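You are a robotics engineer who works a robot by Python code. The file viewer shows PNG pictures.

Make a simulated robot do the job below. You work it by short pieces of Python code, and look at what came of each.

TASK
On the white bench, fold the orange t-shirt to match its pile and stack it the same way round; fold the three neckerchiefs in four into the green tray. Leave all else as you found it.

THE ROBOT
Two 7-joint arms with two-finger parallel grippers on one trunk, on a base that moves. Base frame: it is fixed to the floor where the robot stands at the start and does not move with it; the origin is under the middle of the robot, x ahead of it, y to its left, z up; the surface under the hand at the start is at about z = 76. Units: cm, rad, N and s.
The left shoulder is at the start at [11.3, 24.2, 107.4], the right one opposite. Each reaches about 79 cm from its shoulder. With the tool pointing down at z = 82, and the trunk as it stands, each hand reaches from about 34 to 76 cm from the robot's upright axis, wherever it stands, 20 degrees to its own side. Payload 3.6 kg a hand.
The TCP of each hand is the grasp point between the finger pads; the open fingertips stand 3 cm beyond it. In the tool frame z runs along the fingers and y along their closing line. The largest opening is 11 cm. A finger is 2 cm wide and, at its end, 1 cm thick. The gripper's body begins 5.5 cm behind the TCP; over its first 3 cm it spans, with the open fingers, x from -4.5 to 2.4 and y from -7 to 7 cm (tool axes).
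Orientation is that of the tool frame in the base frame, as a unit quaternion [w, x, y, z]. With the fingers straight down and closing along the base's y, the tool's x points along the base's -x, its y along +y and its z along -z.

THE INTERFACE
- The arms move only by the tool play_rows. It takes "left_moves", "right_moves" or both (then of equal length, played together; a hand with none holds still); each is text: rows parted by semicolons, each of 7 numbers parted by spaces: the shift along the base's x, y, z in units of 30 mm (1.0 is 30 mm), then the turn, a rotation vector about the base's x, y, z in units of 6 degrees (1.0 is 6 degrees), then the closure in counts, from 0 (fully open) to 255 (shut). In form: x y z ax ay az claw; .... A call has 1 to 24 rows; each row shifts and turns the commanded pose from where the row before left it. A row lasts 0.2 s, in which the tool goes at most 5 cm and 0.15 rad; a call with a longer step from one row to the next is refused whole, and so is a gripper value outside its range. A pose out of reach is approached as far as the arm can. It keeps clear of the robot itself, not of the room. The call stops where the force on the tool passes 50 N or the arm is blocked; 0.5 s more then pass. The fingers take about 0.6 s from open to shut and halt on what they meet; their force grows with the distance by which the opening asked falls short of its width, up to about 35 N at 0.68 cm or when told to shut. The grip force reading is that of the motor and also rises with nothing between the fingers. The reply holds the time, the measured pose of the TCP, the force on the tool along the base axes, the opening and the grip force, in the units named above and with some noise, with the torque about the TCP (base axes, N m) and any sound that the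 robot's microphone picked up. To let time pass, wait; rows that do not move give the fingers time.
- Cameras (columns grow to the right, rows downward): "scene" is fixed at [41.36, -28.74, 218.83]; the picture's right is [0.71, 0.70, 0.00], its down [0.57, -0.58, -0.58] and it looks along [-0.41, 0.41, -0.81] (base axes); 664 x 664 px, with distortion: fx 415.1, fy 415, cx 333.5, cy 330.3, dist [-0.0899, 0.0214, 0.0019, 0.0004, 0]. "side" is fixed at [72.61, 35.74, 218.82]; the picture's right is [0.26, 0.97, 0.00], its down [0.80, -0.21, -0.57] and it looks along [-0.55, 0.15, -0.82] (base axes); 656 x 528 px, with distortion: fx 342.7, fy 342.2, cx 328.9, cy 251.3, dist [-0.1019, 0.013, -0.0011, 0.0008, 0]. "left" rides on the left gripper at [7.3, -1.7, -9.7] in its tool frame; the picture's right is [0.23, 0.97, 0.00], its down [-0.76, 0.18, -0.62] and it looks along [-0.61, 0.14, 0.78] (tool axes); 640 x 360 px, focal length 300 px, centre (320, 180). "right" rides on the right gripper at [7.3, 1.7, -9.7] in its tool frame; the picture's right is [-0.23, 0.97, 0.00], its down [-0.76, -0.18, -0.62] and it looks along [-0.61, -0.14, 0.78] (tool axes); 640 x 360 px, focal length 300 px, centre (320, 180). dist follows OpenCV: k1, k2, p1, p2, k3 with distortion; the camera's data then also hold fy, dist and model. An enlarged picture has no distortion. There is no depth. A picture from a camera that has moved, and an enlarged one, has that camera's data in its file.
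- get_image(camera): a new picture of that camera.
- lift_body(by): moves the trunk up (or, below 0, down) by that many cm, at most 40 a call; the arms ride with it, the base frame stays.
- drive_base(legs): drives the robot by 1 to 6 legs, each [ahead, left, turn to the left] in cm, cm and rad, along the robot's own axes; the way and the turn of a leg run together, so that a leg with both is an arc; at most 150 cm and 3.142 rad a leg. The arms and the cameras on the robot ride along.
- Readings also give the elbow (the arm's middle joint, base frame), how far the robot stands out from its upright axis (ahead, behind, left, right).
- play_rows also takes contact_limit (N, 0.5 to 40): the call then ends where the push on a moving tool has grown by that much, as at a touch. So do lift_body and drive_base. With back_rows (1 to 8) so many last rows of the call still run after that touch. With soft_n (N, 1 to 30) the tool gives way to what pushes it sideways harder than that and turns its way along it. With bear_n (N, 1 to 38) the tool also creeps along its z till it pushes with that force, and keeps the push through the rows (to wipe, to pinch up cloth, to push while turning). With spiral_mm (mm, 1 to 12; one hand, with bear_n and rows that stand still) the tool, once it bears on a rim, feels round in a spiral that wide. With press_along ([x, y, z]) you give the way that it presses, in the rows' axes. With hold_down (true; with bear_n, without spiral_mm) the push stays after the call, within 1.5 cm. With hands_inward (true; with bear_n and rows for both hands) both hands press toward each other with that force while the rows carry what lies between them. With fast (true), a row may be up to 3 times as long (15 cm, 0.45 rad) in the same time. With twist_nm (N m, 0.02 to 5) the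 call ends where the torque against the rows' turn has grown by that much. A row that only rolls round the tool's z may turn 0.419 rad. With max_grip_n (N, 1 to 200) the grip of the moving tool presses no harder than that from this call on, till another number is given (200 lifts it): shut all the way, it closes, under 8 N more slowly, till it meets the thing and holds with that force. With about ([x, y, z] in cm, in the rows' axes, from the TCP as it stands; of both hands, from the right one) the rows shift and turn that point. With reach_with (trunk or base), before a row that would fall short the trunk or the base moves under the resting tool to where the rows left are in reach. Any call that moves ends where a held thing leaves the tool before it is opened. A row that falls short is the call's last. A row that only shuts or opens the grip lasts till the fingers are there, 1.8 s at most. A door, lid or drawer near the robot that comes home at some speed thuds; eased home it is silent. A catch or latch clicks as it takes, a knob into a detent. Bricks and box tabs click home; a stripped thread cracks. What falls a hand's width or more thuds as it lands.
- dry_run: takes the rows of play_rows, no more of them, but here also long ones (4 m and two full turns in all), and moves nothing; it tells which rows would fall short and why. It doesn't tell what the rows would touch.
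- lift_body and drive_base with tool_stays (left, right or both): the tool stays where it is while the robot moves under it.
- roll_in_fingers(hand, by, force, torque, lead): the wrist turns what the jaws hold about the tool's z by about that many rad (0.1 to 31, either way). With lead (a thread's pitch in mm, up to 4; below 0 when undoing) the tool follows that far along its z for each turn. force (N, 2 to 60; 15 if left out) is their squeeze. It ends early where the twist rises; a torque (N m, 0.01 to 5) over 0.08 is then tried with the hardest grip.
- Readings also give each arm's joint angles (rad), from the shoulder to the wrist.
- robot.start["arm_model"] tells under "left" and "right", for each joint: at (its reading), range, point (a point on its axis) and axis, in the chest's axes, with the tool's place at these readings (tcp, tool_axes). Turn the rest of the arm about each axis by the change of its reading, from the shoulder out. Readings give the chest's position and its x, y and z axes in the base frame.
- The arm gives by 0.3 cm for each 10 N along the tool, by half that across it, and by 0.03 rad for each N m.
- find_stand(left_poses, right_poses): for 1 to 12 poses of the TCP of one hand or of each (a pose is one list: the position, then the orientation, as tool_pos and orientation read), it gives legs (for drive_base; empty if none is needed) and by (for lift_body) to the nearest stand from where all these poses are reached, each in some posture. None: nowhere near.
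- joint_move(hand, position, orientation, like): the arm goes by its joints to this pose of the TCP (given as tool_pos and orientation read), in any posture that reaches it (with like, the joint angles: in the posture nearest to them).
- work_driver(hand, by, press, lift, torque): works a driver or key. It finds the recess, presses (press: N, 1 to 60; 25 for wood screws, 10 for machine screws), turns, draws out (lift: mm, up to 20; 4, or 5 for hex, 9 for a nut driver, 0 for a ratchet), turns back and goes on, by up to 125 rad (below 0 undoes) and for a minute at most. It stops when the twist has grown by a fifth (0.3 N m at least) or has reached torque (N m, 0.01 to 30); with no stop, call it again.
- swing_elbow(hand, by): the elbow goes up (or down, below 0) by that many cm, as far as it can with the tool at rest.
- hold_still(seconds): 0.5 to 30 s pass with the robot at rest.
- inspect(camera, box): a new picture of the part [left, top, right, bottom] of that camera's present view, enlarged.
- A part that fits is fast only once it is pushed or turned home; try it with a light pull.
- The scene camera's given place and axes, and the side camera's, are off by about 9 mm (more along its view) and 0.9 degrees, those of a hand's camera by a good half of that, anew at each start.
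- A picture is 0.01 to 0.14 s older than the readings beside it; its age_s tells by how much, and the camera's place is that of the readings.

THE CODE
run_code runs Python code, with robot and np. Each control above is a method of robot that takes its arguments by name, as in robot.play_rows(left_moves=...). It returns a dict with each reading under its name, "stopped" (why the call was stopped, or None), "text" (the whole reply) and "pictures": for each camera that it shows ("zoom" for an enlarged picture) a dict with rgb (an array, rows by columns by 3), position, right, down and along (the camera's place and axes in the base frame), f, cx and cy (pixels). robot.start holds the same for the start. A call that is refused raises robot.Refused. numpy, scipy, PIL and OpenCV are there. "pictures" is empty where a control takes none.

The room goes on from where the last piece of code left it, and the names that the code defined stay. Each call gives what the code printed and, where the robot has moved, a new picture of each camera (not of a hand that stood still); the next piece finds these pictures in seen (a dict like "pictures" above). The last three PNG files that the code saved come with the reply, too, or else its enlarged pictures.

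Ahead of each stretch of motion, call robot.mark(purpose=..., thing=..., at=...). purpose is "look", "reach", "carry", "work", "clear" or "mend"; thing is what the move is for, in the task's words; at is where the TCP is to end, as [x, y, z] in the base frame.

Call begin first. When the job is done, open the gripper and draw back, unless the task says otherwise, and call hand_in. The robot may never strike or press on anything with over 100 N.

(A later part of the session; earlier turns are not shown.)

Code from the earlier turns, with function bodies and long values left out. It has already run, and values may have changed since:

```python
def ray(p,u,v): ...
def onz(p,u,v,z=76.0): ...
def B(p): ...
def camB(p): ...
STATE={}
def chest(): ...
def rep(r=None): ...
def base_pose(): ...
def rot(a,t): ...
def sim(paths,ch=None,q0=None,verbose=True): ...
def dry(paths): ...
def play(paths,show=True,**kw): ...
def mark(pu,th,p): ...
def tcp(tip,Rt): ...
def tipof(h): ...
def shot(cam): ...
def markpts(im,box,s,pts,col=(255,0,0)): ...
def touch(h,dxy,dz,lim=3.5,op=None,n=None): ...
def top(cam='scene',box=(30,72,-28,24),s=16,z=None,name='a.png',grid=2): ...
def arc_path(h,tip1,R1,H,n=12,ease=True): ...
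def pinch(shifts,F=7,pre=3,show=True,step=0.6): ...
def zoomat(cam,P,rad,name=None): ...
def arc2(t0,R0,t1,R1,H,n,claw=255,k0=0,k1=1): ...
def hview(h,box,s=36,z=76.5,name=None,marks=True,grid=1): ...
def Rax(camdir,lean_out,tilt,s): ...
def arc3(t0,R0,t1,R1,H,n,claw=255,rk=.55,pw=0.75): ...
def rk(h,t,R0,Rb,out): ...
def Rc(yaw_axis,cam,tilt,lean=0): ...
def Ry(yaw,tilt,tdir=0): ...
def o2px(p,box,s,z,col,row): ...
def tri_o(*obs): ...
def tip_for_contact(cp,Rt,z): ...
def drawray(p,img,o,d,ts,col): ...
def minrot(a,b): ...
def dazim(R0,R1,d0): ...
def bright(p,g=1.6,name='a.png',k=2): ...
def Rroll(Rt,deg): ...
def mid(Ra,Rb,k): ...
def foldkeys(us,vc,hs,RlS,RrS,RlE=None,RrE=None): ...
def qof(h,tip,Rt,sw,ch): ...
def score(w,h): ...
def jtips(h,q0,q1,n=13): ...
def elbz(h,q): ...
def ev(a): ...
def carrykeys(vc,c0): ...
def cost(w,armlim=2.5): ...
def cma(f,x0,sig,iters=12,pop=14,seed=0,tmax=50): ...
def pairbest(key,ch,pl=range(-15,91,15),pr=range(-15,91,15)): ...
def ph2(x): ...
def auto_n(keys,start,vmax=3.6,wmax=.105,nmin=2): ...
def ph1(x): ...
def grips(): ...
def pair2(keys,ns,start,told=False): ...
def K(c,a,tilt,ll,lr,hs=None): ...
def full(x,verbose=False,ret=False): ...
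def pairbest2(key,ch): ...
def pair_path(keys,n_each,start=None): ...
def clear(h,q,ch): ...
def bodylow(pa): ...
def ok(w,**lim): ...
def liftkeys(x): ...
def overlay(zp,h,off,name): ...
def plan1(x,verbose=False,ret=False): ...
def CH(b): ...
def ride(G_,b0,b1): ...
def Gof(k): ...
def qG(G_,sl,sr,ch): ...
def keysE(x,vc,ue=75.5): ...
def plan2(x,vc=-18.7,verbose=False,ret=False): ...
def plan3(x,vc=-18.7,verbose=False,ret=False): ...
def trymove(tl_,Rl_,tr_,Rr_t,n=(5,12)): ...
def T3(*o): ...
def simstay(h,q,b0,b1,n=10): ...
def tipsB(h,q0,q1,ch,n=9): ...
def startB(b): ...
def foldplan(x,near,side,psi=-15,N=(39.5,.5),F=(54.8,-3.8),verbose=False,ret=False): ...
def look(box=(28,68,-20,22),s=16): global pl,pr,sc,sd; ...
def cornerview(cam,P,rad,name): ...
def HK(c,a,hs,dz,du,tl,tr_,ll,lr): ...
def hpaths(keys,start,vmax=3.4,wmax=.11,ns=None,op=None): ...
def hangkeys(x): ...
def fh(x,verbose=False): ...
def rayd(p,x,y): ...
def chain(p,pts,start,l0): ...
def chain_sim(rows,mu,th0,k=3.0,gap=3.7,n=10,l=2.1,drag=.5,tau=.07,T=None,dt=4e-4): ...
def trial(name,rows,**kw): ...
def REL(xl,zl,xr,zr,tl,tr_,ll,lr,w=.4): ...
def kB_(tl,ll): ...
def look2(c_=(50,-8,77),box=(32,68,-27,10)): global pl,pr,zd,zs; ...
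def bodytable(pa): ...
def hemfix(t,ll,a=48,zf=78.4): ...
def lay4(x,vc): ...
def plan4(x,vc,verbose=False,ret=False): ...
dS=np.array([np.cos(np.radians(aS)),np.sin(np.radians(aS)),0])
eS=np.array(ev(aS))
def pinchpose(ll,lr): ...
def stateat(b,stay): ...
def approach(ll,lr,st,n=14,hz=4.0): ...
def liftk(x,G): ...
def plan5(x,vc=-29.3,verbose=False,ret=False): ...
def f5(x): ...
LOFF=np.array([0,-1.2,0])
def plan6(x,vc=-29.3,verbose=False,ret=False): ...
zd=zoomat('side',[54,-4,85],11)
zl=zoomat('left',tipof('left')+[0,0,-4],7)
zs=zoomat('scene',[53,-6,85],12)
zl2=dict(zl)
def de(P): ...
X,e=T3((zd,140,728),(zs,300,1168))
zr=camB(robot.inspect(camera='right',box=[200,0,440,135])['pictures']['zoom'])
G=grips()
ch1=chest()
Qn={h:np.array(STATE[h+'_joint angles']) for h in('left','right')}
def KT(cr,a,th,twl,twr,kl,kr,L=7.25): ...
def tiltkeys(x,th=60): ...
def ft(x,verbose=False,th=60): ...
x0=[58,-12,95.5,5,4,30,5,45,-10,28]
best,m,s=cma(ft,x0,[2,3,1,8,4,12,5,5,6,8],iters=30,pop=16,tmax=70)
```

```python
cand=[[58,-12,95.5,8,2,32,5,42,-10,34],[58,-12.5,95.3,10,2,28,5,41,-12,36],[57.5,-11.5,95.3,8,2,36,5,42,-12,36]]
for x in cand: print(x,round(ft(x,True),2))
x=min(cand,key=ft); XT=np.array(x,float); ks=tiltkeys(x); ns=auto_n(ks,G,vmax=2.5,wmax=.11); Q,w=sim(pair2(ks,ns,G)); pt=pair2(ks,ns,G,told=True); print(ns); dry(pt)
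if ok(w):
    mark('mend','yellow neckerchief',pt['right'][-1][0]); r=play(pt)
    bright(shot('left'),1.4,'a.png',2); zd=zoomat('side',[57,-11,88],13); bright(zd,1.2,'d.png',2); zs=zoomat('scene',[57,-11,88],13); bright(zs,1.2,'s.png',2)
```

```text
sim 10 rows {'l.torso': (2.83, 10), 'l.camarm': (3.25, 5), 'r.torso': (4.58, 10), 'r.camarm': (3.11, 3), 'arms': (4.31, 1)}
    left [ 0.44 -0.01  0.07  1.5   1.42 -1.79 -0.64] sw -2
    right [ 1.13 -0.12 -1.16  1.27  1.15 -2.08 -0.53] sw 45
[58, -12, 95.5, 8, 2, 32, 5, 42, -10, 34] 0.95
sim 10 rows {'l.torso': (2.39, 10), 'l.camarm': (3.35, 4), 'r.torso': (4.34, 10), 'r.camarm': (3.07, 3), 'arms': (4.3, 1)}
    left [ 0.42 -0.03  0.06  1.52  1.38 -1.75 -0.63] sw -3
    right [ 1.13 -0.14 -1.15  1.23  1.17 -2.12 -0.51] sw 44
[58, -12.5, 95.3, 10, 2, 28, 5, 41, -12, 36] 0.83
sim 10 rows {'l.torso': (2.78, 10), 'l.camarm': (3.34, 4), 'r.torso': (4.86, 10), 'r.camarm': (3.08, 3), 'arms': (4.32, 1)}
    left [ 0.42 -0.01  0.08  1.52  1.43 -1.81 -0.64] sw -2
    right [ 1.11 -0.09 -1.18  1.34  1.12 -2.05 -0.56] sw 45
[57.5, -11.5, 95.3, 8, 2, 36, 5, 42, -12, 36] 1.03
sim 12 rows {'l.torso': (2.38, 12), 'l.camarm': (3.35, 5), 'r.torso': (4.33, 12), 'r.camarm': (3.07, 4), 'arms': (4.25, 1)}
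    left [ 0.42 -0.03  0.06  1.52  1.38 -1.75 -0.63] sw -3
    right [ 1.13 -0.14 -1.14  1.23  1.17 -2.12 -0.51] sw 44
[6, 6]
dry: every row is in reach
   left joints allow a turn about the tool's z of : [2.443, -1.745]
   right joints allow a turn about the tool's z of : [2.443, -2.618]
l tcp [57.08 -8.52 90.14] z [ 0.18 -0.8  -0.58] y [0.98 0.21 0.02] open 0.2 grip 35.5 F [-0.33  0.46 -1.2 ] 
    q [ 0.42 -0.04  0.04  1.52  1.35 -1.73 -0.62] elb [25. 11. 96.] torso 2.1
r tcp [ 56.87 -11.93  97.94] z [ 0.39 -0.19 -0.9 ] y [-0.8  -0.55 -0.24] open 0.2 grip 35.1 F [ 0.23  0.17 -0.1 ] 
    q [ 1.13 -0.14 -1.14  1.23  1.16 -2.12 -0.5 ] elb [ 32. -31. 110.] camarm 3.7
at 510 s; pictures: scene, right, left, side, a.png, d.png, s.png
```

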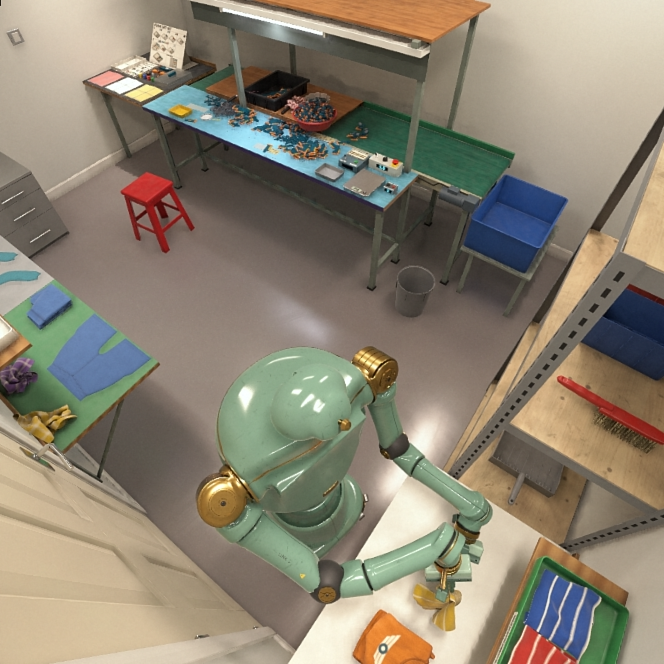

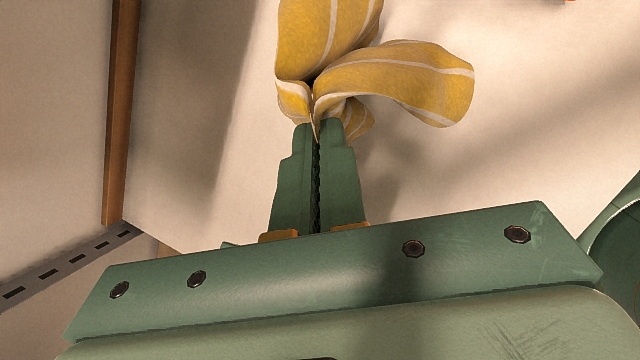

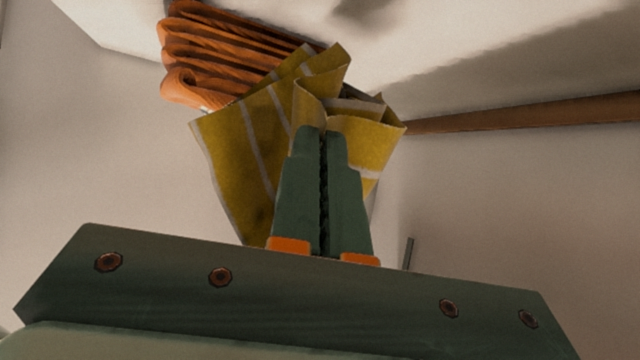

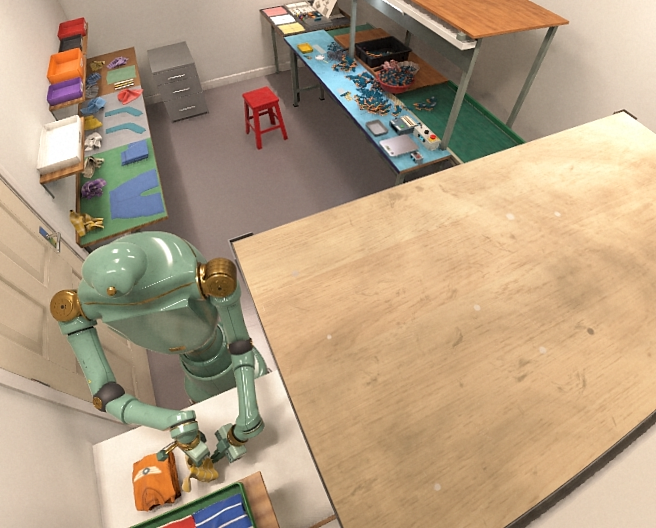

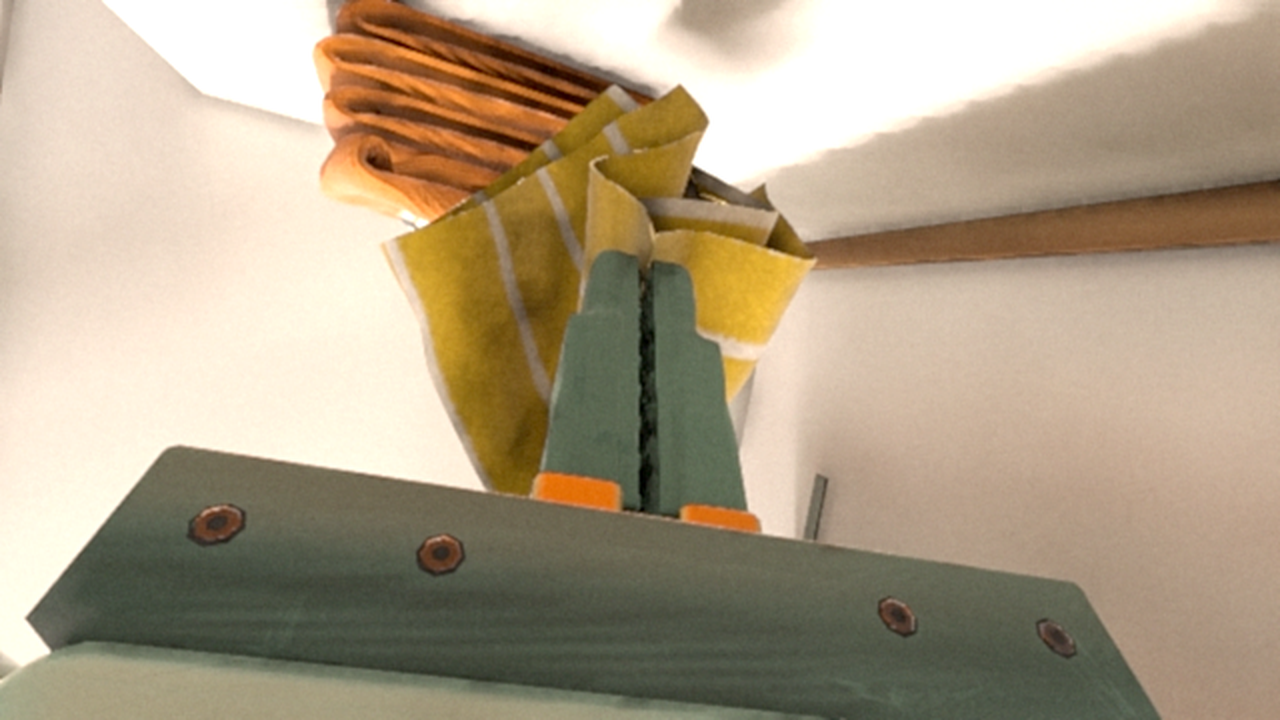

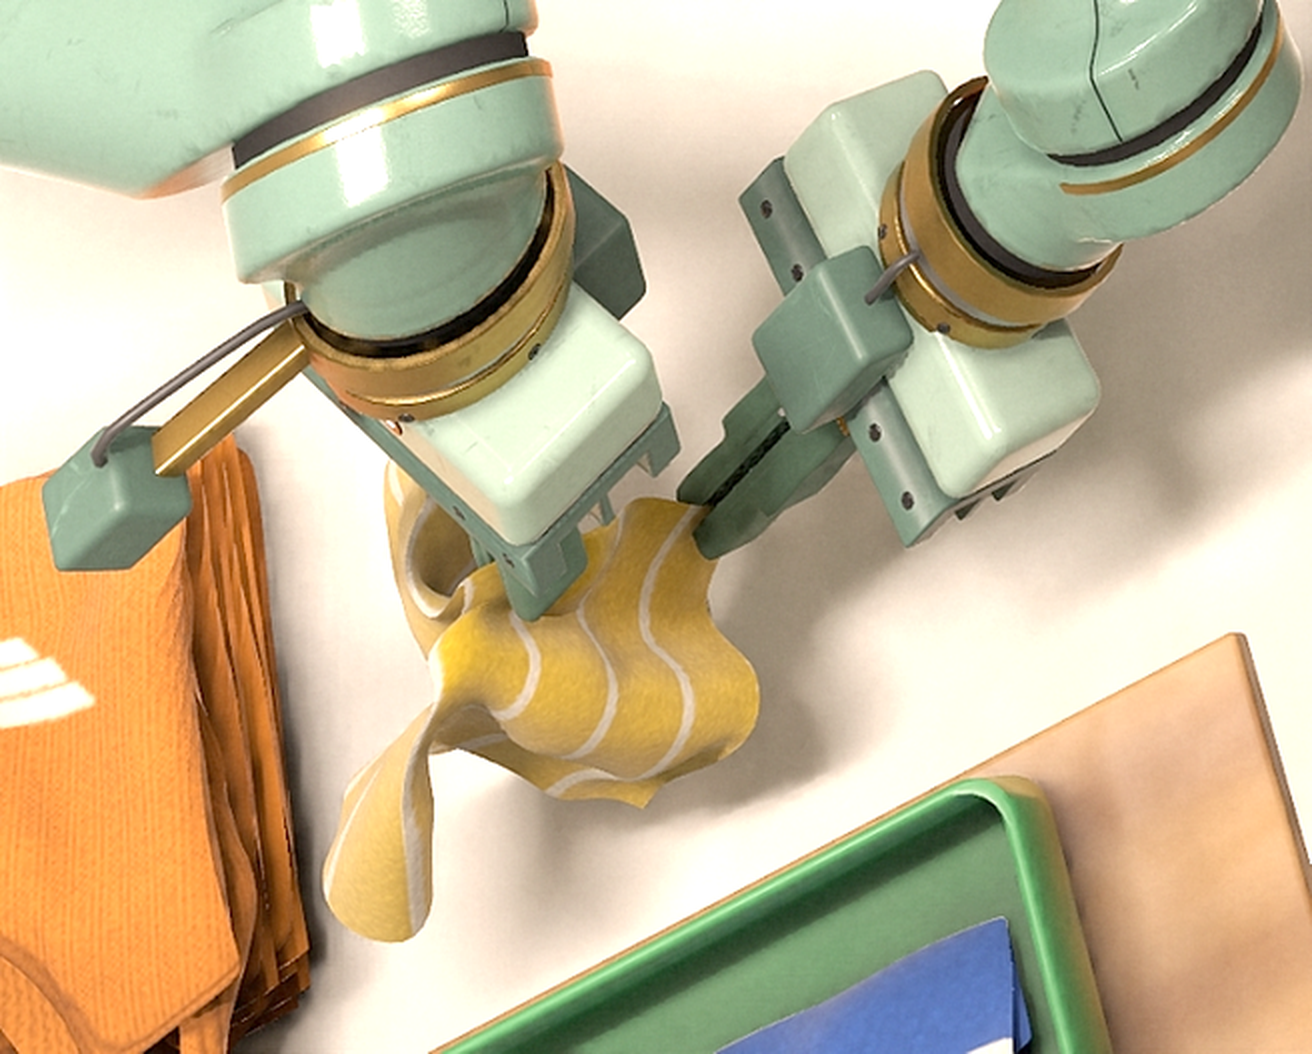

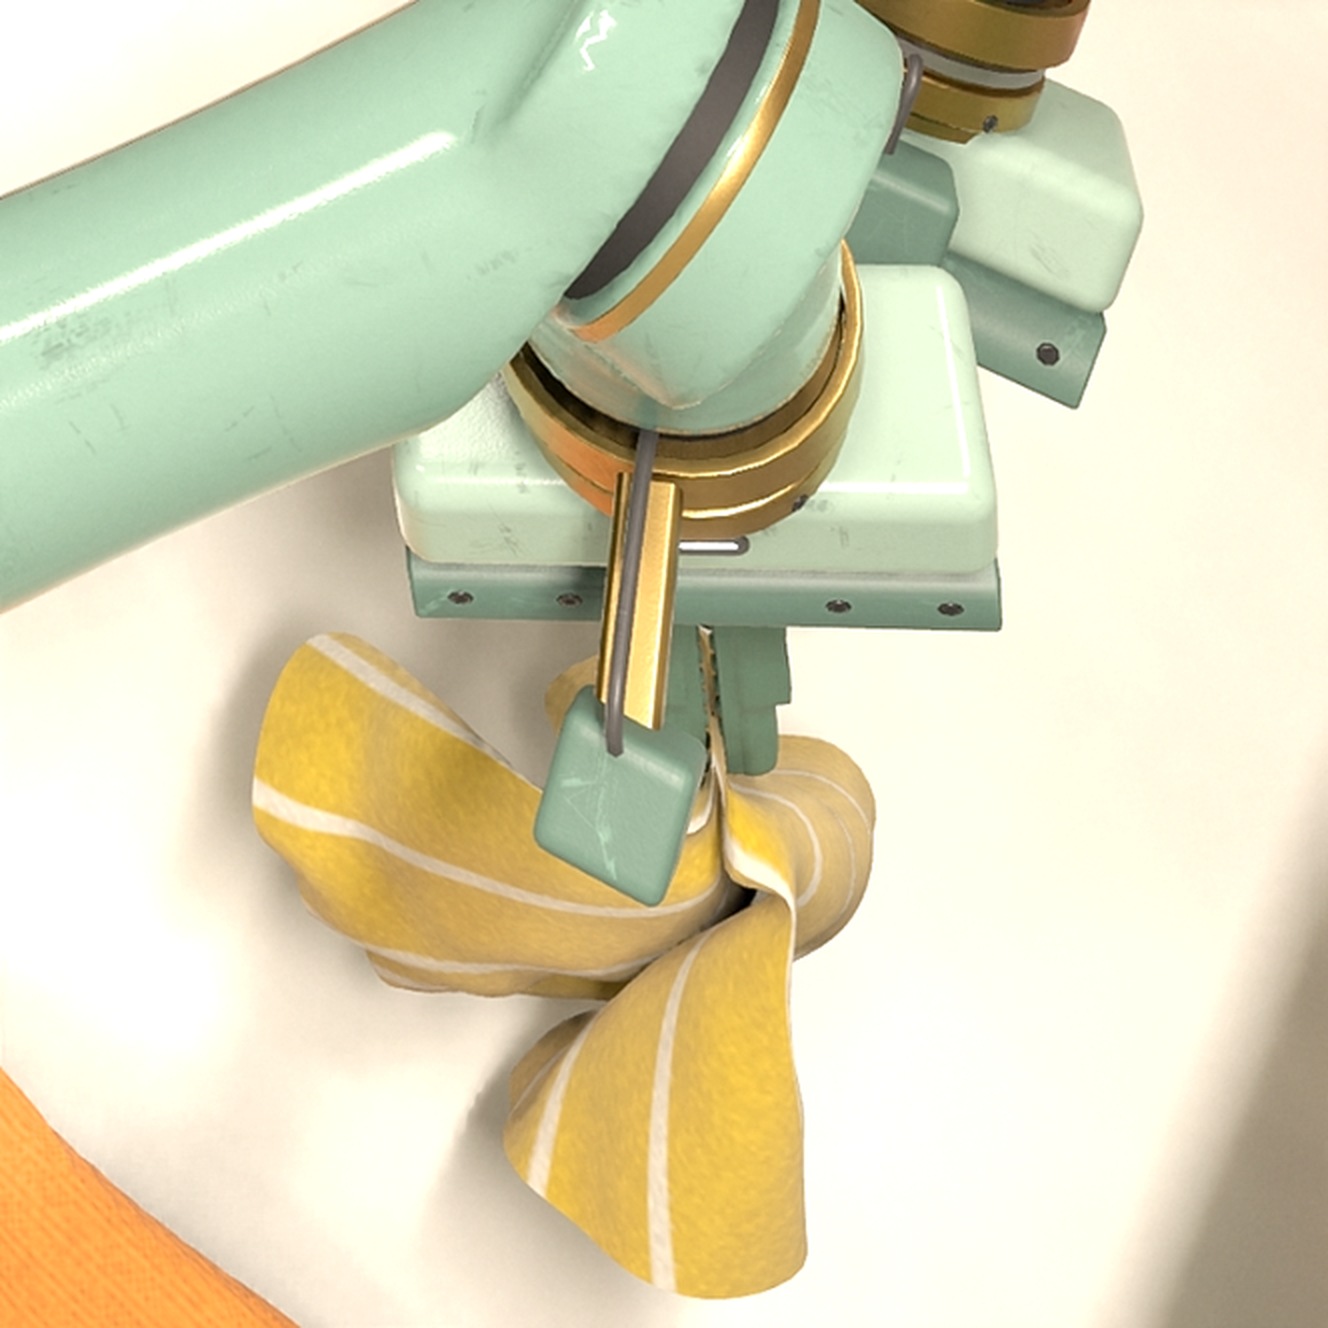

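```python
zl=camB(robot.inspect(camera='left',box=[260,35,430,150])['pictures']['zoom']); bright(zl,2.2,'a.png',2); print(zl['f'],tipof('left'),tipof('right'))
zl3=camB(robot.inspect(camera='left',box=[305,75,411,135])['pictures']['zoom']); bright(zl3,2.6,'b.png',2); print(zl3['f'])
```

```text
938.0 [ 57.62 -10.91  88.41] [ 58.05 -12.49  95.24]
1797.8
at 510 s; pictures: a.png, b.png
```

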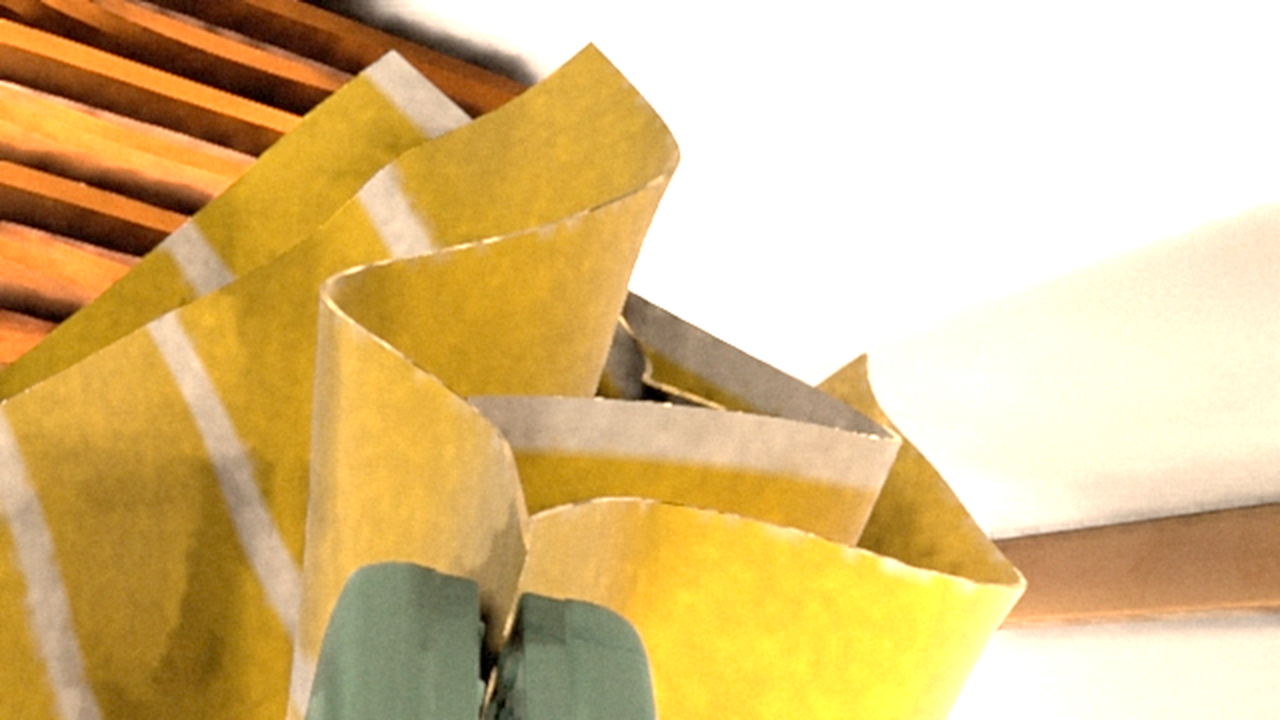

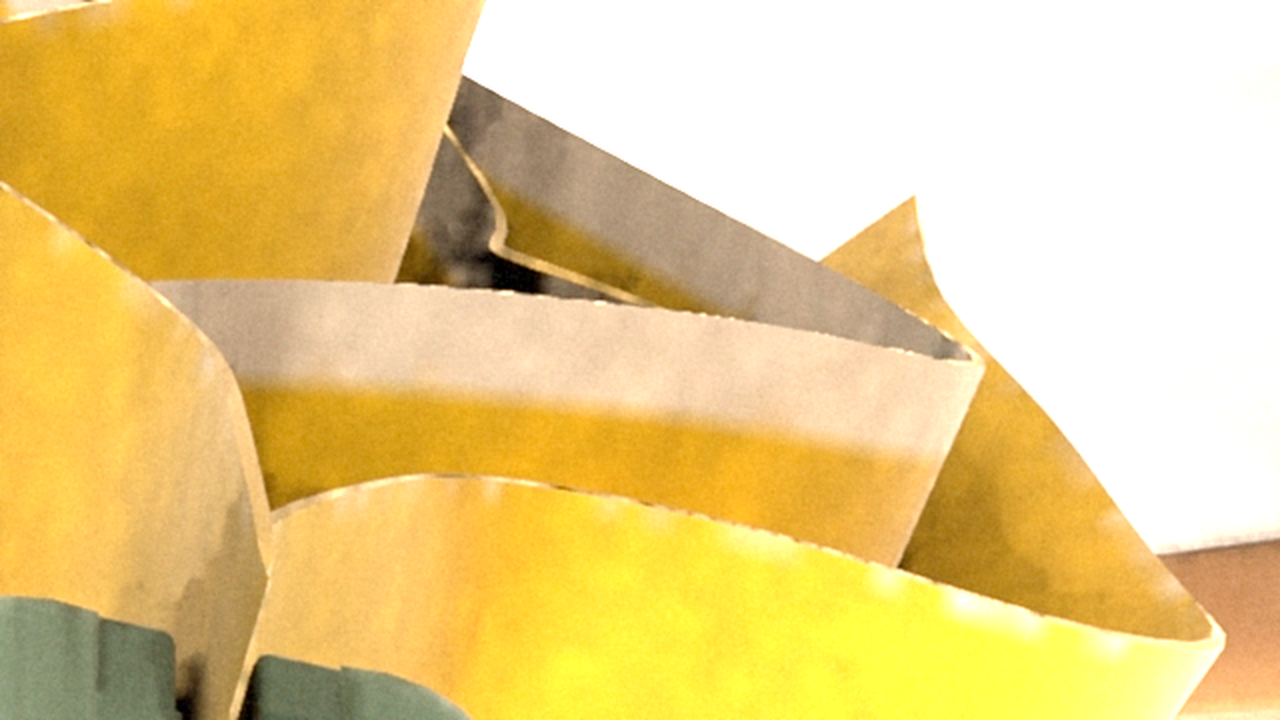

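```python
G=grips(); Qn={h:np.array(STATE[h+'_joint angles']) for h in('left','right')}
best_=None
for u,v,a,twr,kr in((57.5,-12,3,30,40),(57.5,-12,-3,34,40),(58,-11.5,0,36,42),(57,-12,-5,38,38)):
    ks=[KT([u,v,96.],a,36,-1,twr,3,kr)]; ns=auto_n(ks,G,vmax=2,wmax=.09); Q,w=sim(pair2(ks,ns,G)); c_=cost(w); print(u,v,a,round(c_,2))
    if best_ is None or c_<best_[0]: best_=(c_,ks,ns,w,(u,v,a,twr,kr))
c_,ks,ns,w,PT=best_; pt=pair2(ks,ns,G,told=True)
if ok(w):
    mark('mend','yellow neckerchief',pt['right'][-1][0]); r=play(pt)
    zl=camB(robot.inspect(camera='left',box=[180,0,470,165])['pictures']['zoom']); bright(zl,1.9,'a.png',2); zd=zoomat('side',[57,-11,88],13); bright(zd,1.2,'d.png',2); zs=zoomat('scene',[57,-11,88],13); bright(zs,1.2,'s.png',2)
```

```text
sim 5 rows {'l.torso': (3.15, 1), 'l.camarm': (2.78, 5), 'r.torso': (4.75, 1), 'r.camarm': (3.74, 2)}
    left [ 0.62  0.1  -0.15  1.52  1.5  -2.2  -0.22] sw 10
    right [ 1.04 -0.   -0.98  1.42  1.22 -1.91 -0.49] sw 38
57.5 -12 3 0.67
sim 6 rows {'l.shelf': (4.52, 6), 'l.torso': (3.18, 1), 'l.camarm': (3.06, 6), 'r.torso': (4.69, 1), 'r.camarm': (3.58, 4)}
    left [ 0.68  0.11 -0.16  1.43  1.56 -2.23 -0.31] sw 11
    right [ 1.02  0.01 -1.    1.47  1.14 -1.89 -0.41] sw 38
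57.5 -12 -3 0.29
sim 5 rows {'l.shelf': (4.92, 5), 'l.torso': (3.27, 1), 'l.camarm': (2.97, 5), 'r.torso': (4.86, 1), 'r.camarm': (3.78, 1)}
    left [ 0.66  0.12 -0.15  1.46  1.54 -2.21 -0.28] sw 11
    right [ 1.02  0.03 -1.    1.46  1.14 -1.8  -0.55] sw 38
58 -11.5 0 0.4
sim 6 rows {'l.shelf': (4.42, 6), 'l.torso': (3.22, 1), 'l.camarm': (3.1, 6), 'r.torso': (4.71, 1), 'r.camarm': (3.46, 5)}
    left [ 0.68  0.12 -0.17  1.42  1.59 -2.24 -0.32] sw 12
    right [ 1.    0.03 -1.05  1.54  1.06 -1.89 -0.36] sw 39
57 -12 -5 0.27
   left joints allow a turn about the tool's z of : [2.618, -3.316]
   right joints allow a turn about the tool's z of : [1.92, -2.793]
l tcp [57.63 -6.15 93.41] z [-0.07 -0.54 -0.84] y [ 0.99 -0.1  -0.02] open 0.2 grip 35.3 F [-0.3   0.05 -1.1 ] 
    q [ 0.69  0.09 -0.17  1.41  1.56 -2.25 -0.31] elb [ 33.  13. 101.] camarm 3.1
r tcp [ 55.49 -12.24  98.64] z [ 0.49  0.09 -0.87] y [-0.82 -0.29 -0.5 ] open 0.2 grip 35.0 F [ 0.18 -0.13 -0.4 ] 
    q [ 1.    0.03 -1.04  1.54  1.07 -1.9  -0.36] elb [ 29. -36. 107.] camarm 3.5
at 513 s; pictures: scene, right, left, side, a.png, d.png, s.png
```

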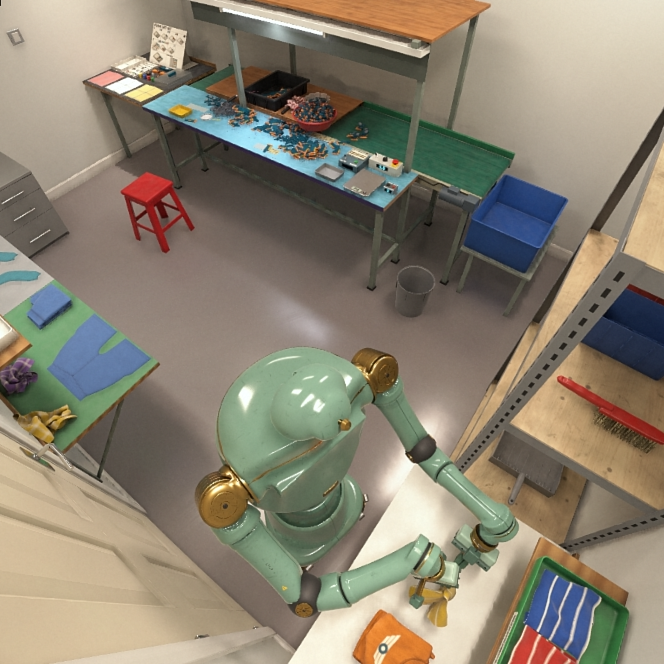

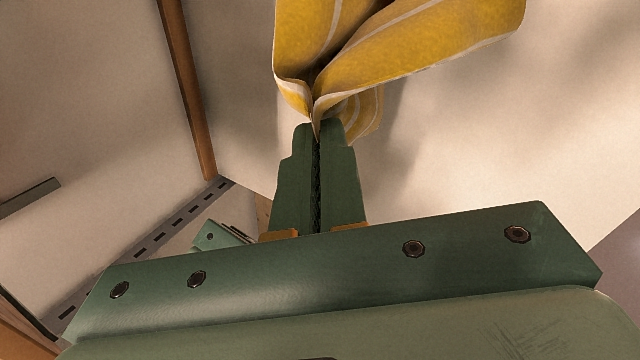

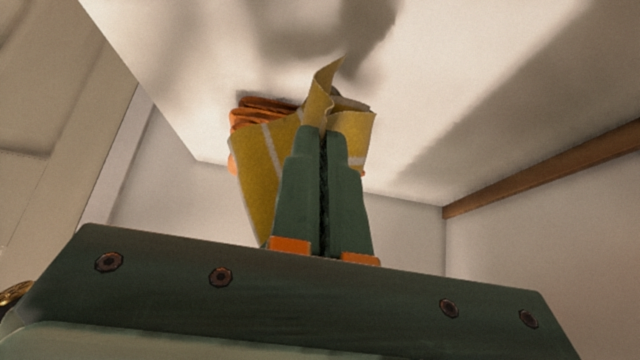

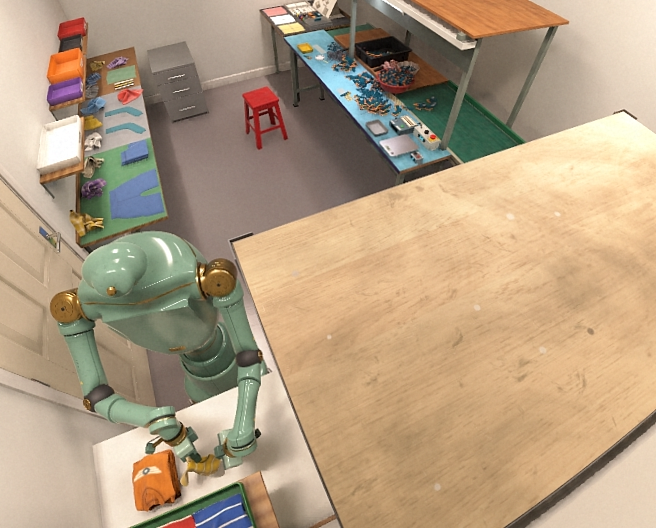

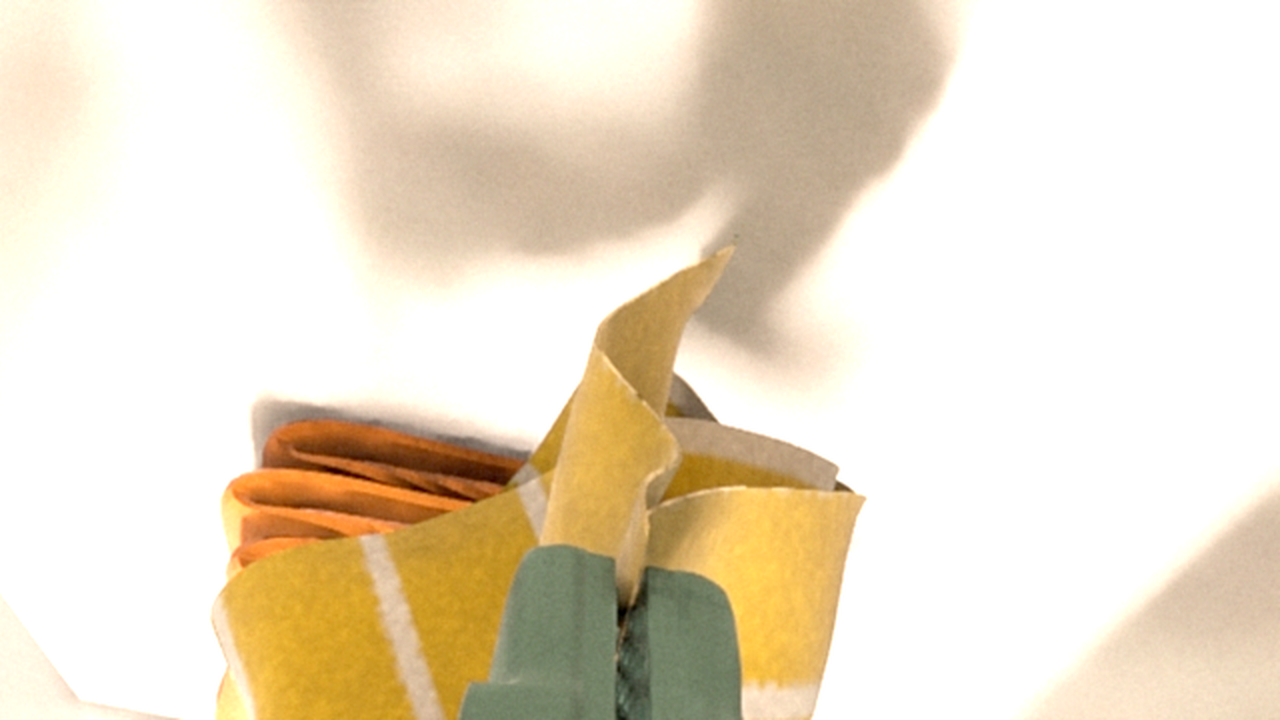

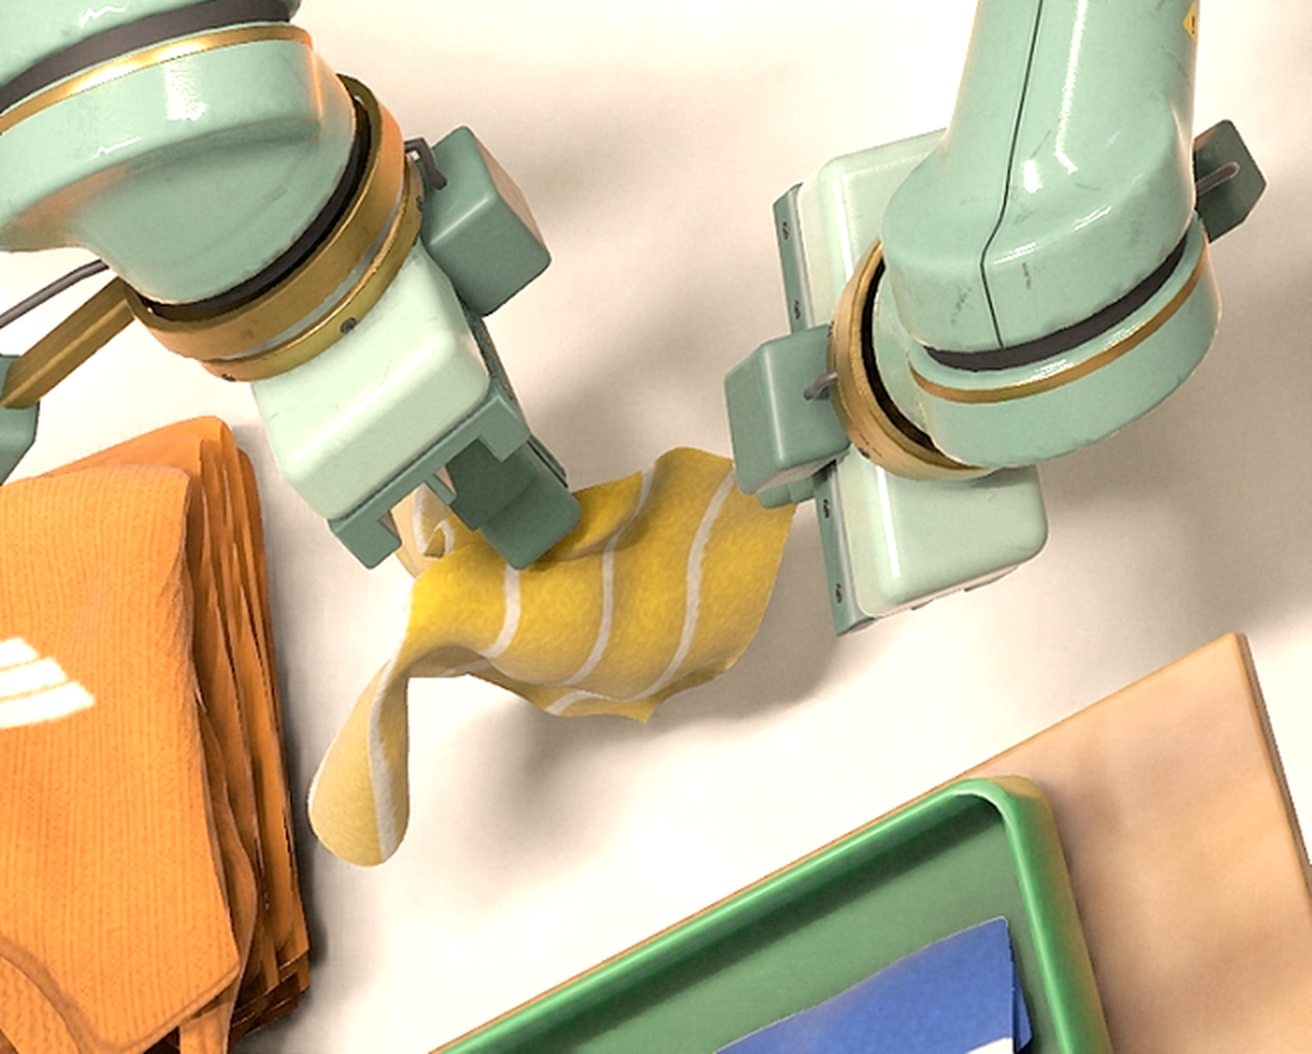

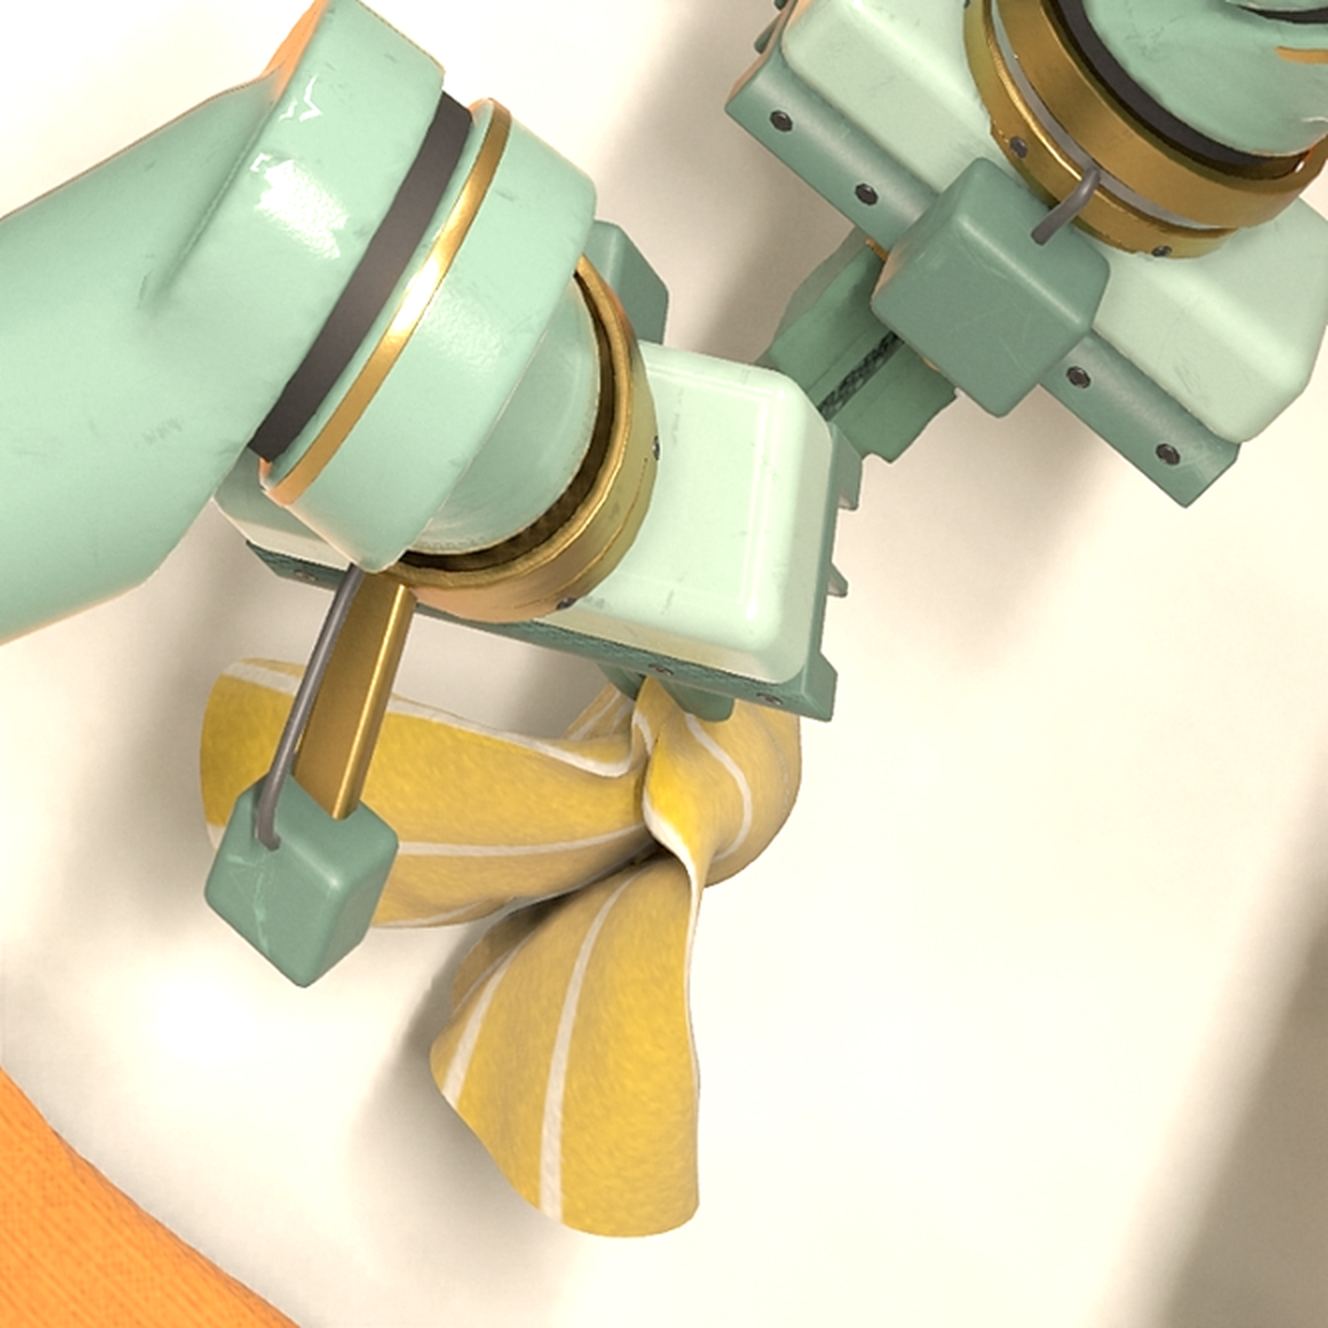

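```python
zs=zoomat('scene',[53,-14,88],11); bright(zs,1.1,'s.png',2)
pl=shot('left'); pr=shot('right'); bright(pl,1.9,'a.png',2); bright(pr,1.5,'b.png',2)
```

```text
at 513 s; pictures: s.png, a.png, b.png
```

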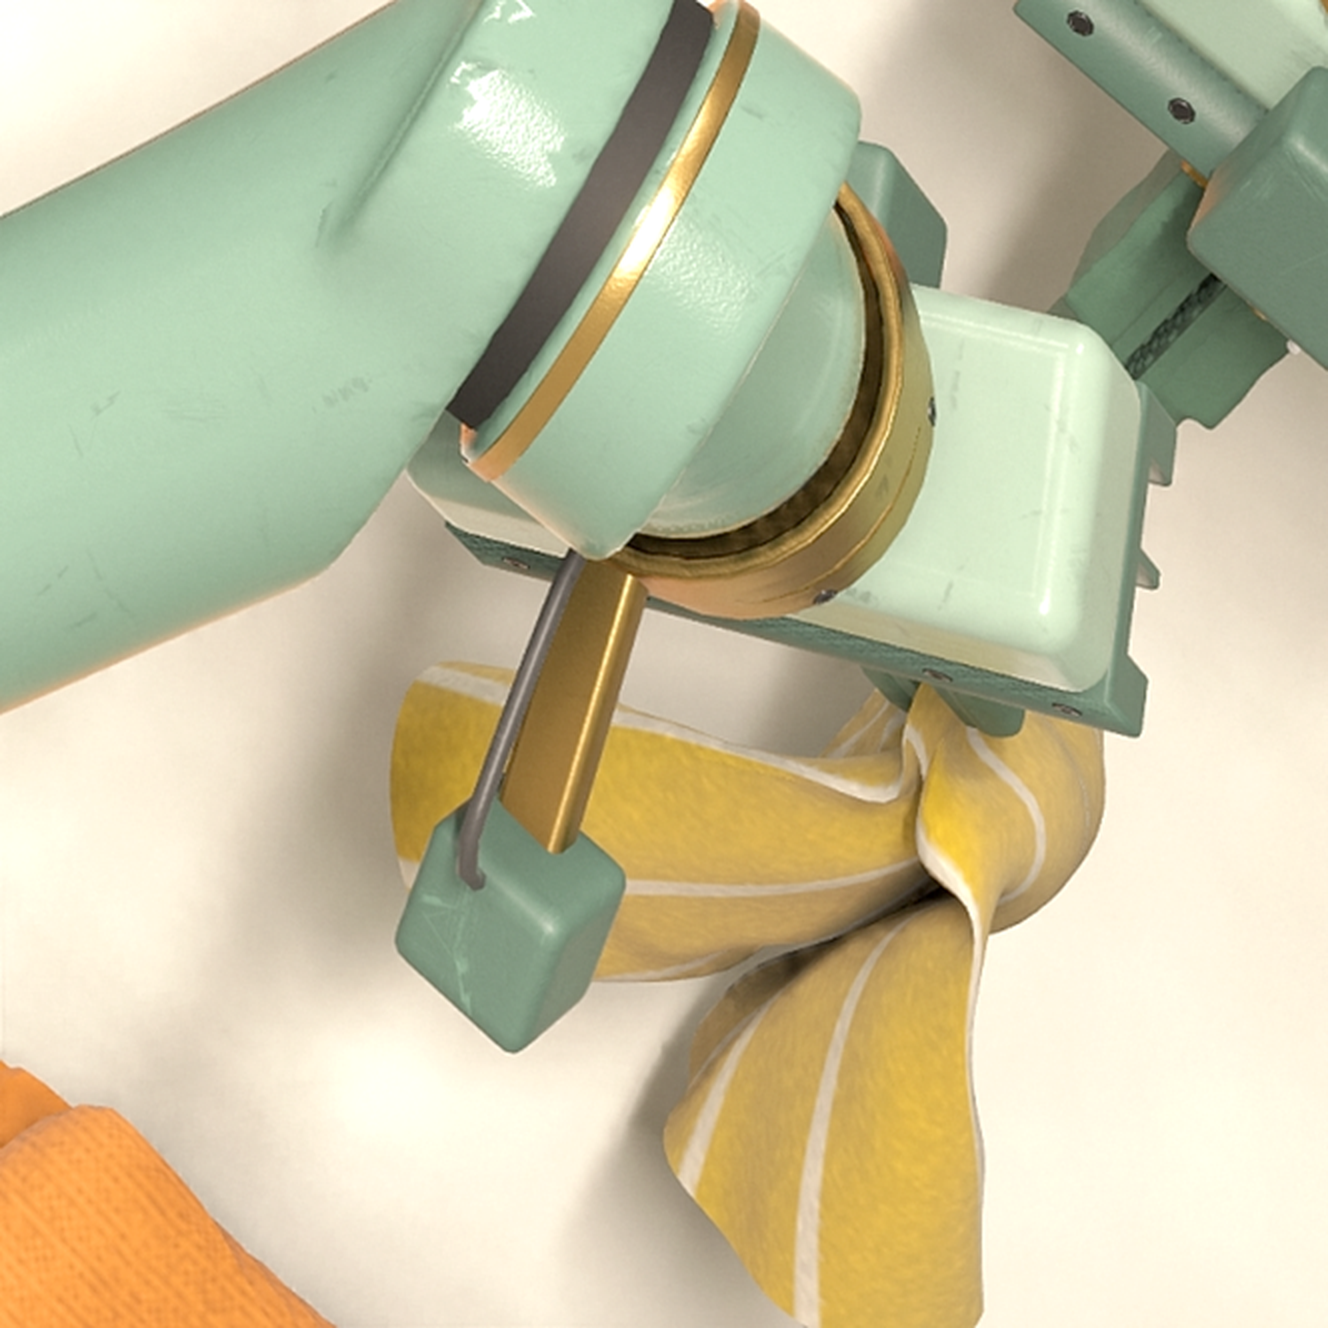

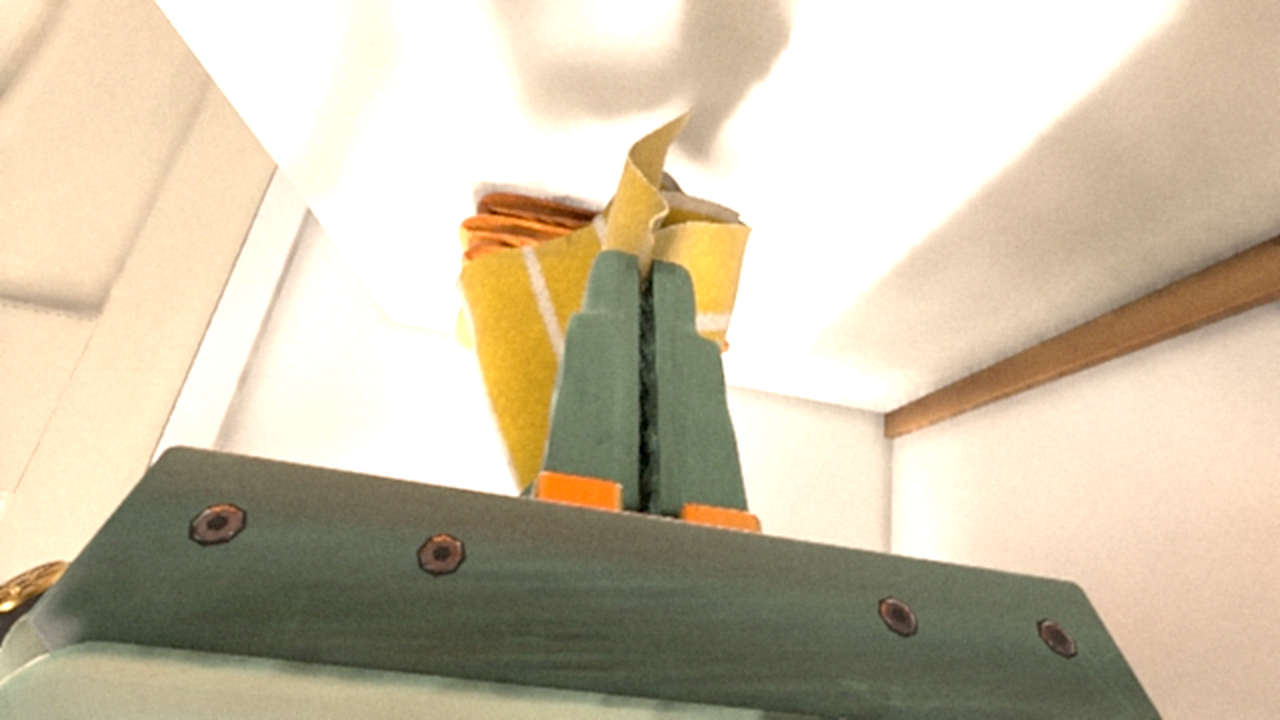

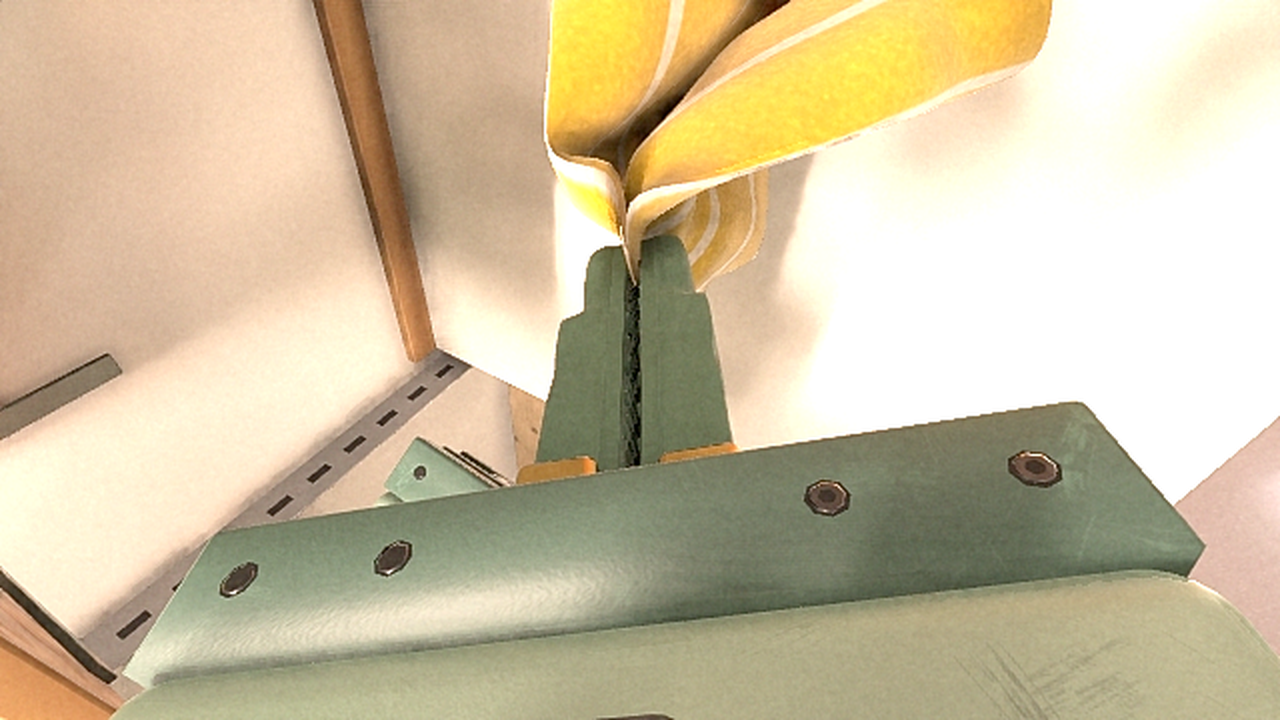

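```python
pl2=dict(pl); pl2['position']=pl['position']-LOFF
Bn,e=T3((zs,420,677),(pr,1032,62),(pl2,461,283)); print('B near',Bn,e)
print('  scene+right',T3((zs,420,677),(pr,1032,62)),' right+left',T3((pr,1032,62),(pl2,461,283)))
def onplane(p,x,y,P0,n):
    o,d=ray(p,x/2,y/2); return o+d*((np.array(P0)-o)@n)/(d@n)
def atdist(p,x,y,P0,L):
    o,d=ray(p,x/2,y/2); t0=(np.array(P0)-o)@d; h=np.sqrt(max(0,L*L-np.linalg.norm(o+t0*d-P0)**2)); return np.round(o+(t0-h)*d,1),np.round(o+(t0+h)*d,1)
print('s5 end (inner)',atdist(zs,402,868,Bn,3.2)); print('s3 end (outer)',atdist(pl2,528,249,Bn,3.2))
print('knee',T3((zs,885,795),(pr,640,208)))
o1,d1=ray(zs,420/2,677/2); o2,d2=ray(zs,885/2,795/2); n_=np.cross(d1,d2)
for x,y in((930,105),(830,148),(730,178)): print('fold pt',np.round(onplane(pr,x,y,o1,n_),1))
zd=zoomat('side',[57,-11,88],13); zs0=zoomat('scene',[57,-11,88],13); print('B far',T3((zd,392,856),(zs0,697,1215)))
```

```text
B near [ 50.25 -16.66  87.56] [0.66, 0.65, 0.05]
  scene+right (array([ 50.27, -16.38,  86.07]), [0.64, 0.64])  right+left (array([ 50.56, -16.17,  87.8 ]), [0.11, 0.11])
s5 end (inner) (array([ 51. , -19.9,  87.3]), array([ 51. , -19.9,  87.3]))
s3 end (outer) (array([ 52.9, -15.7,  86. ]), array([ 52.7, -16.7,  85.5]))
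knee (array([ 55.65, -15.63,  99.07]), [0.09, 0.09])
fold pt [ 52.2 -16.8  94.7]
fold pt [ 53.2 -16.6  97.1]
fold pt [ 54.4 -16.2  98.4]
B far (array([ 62.15, -19.91,  88.75]), [0.07, 0.07])
at 513 s; pictures: 1007_zoom.png, 1009_zoom.png
```

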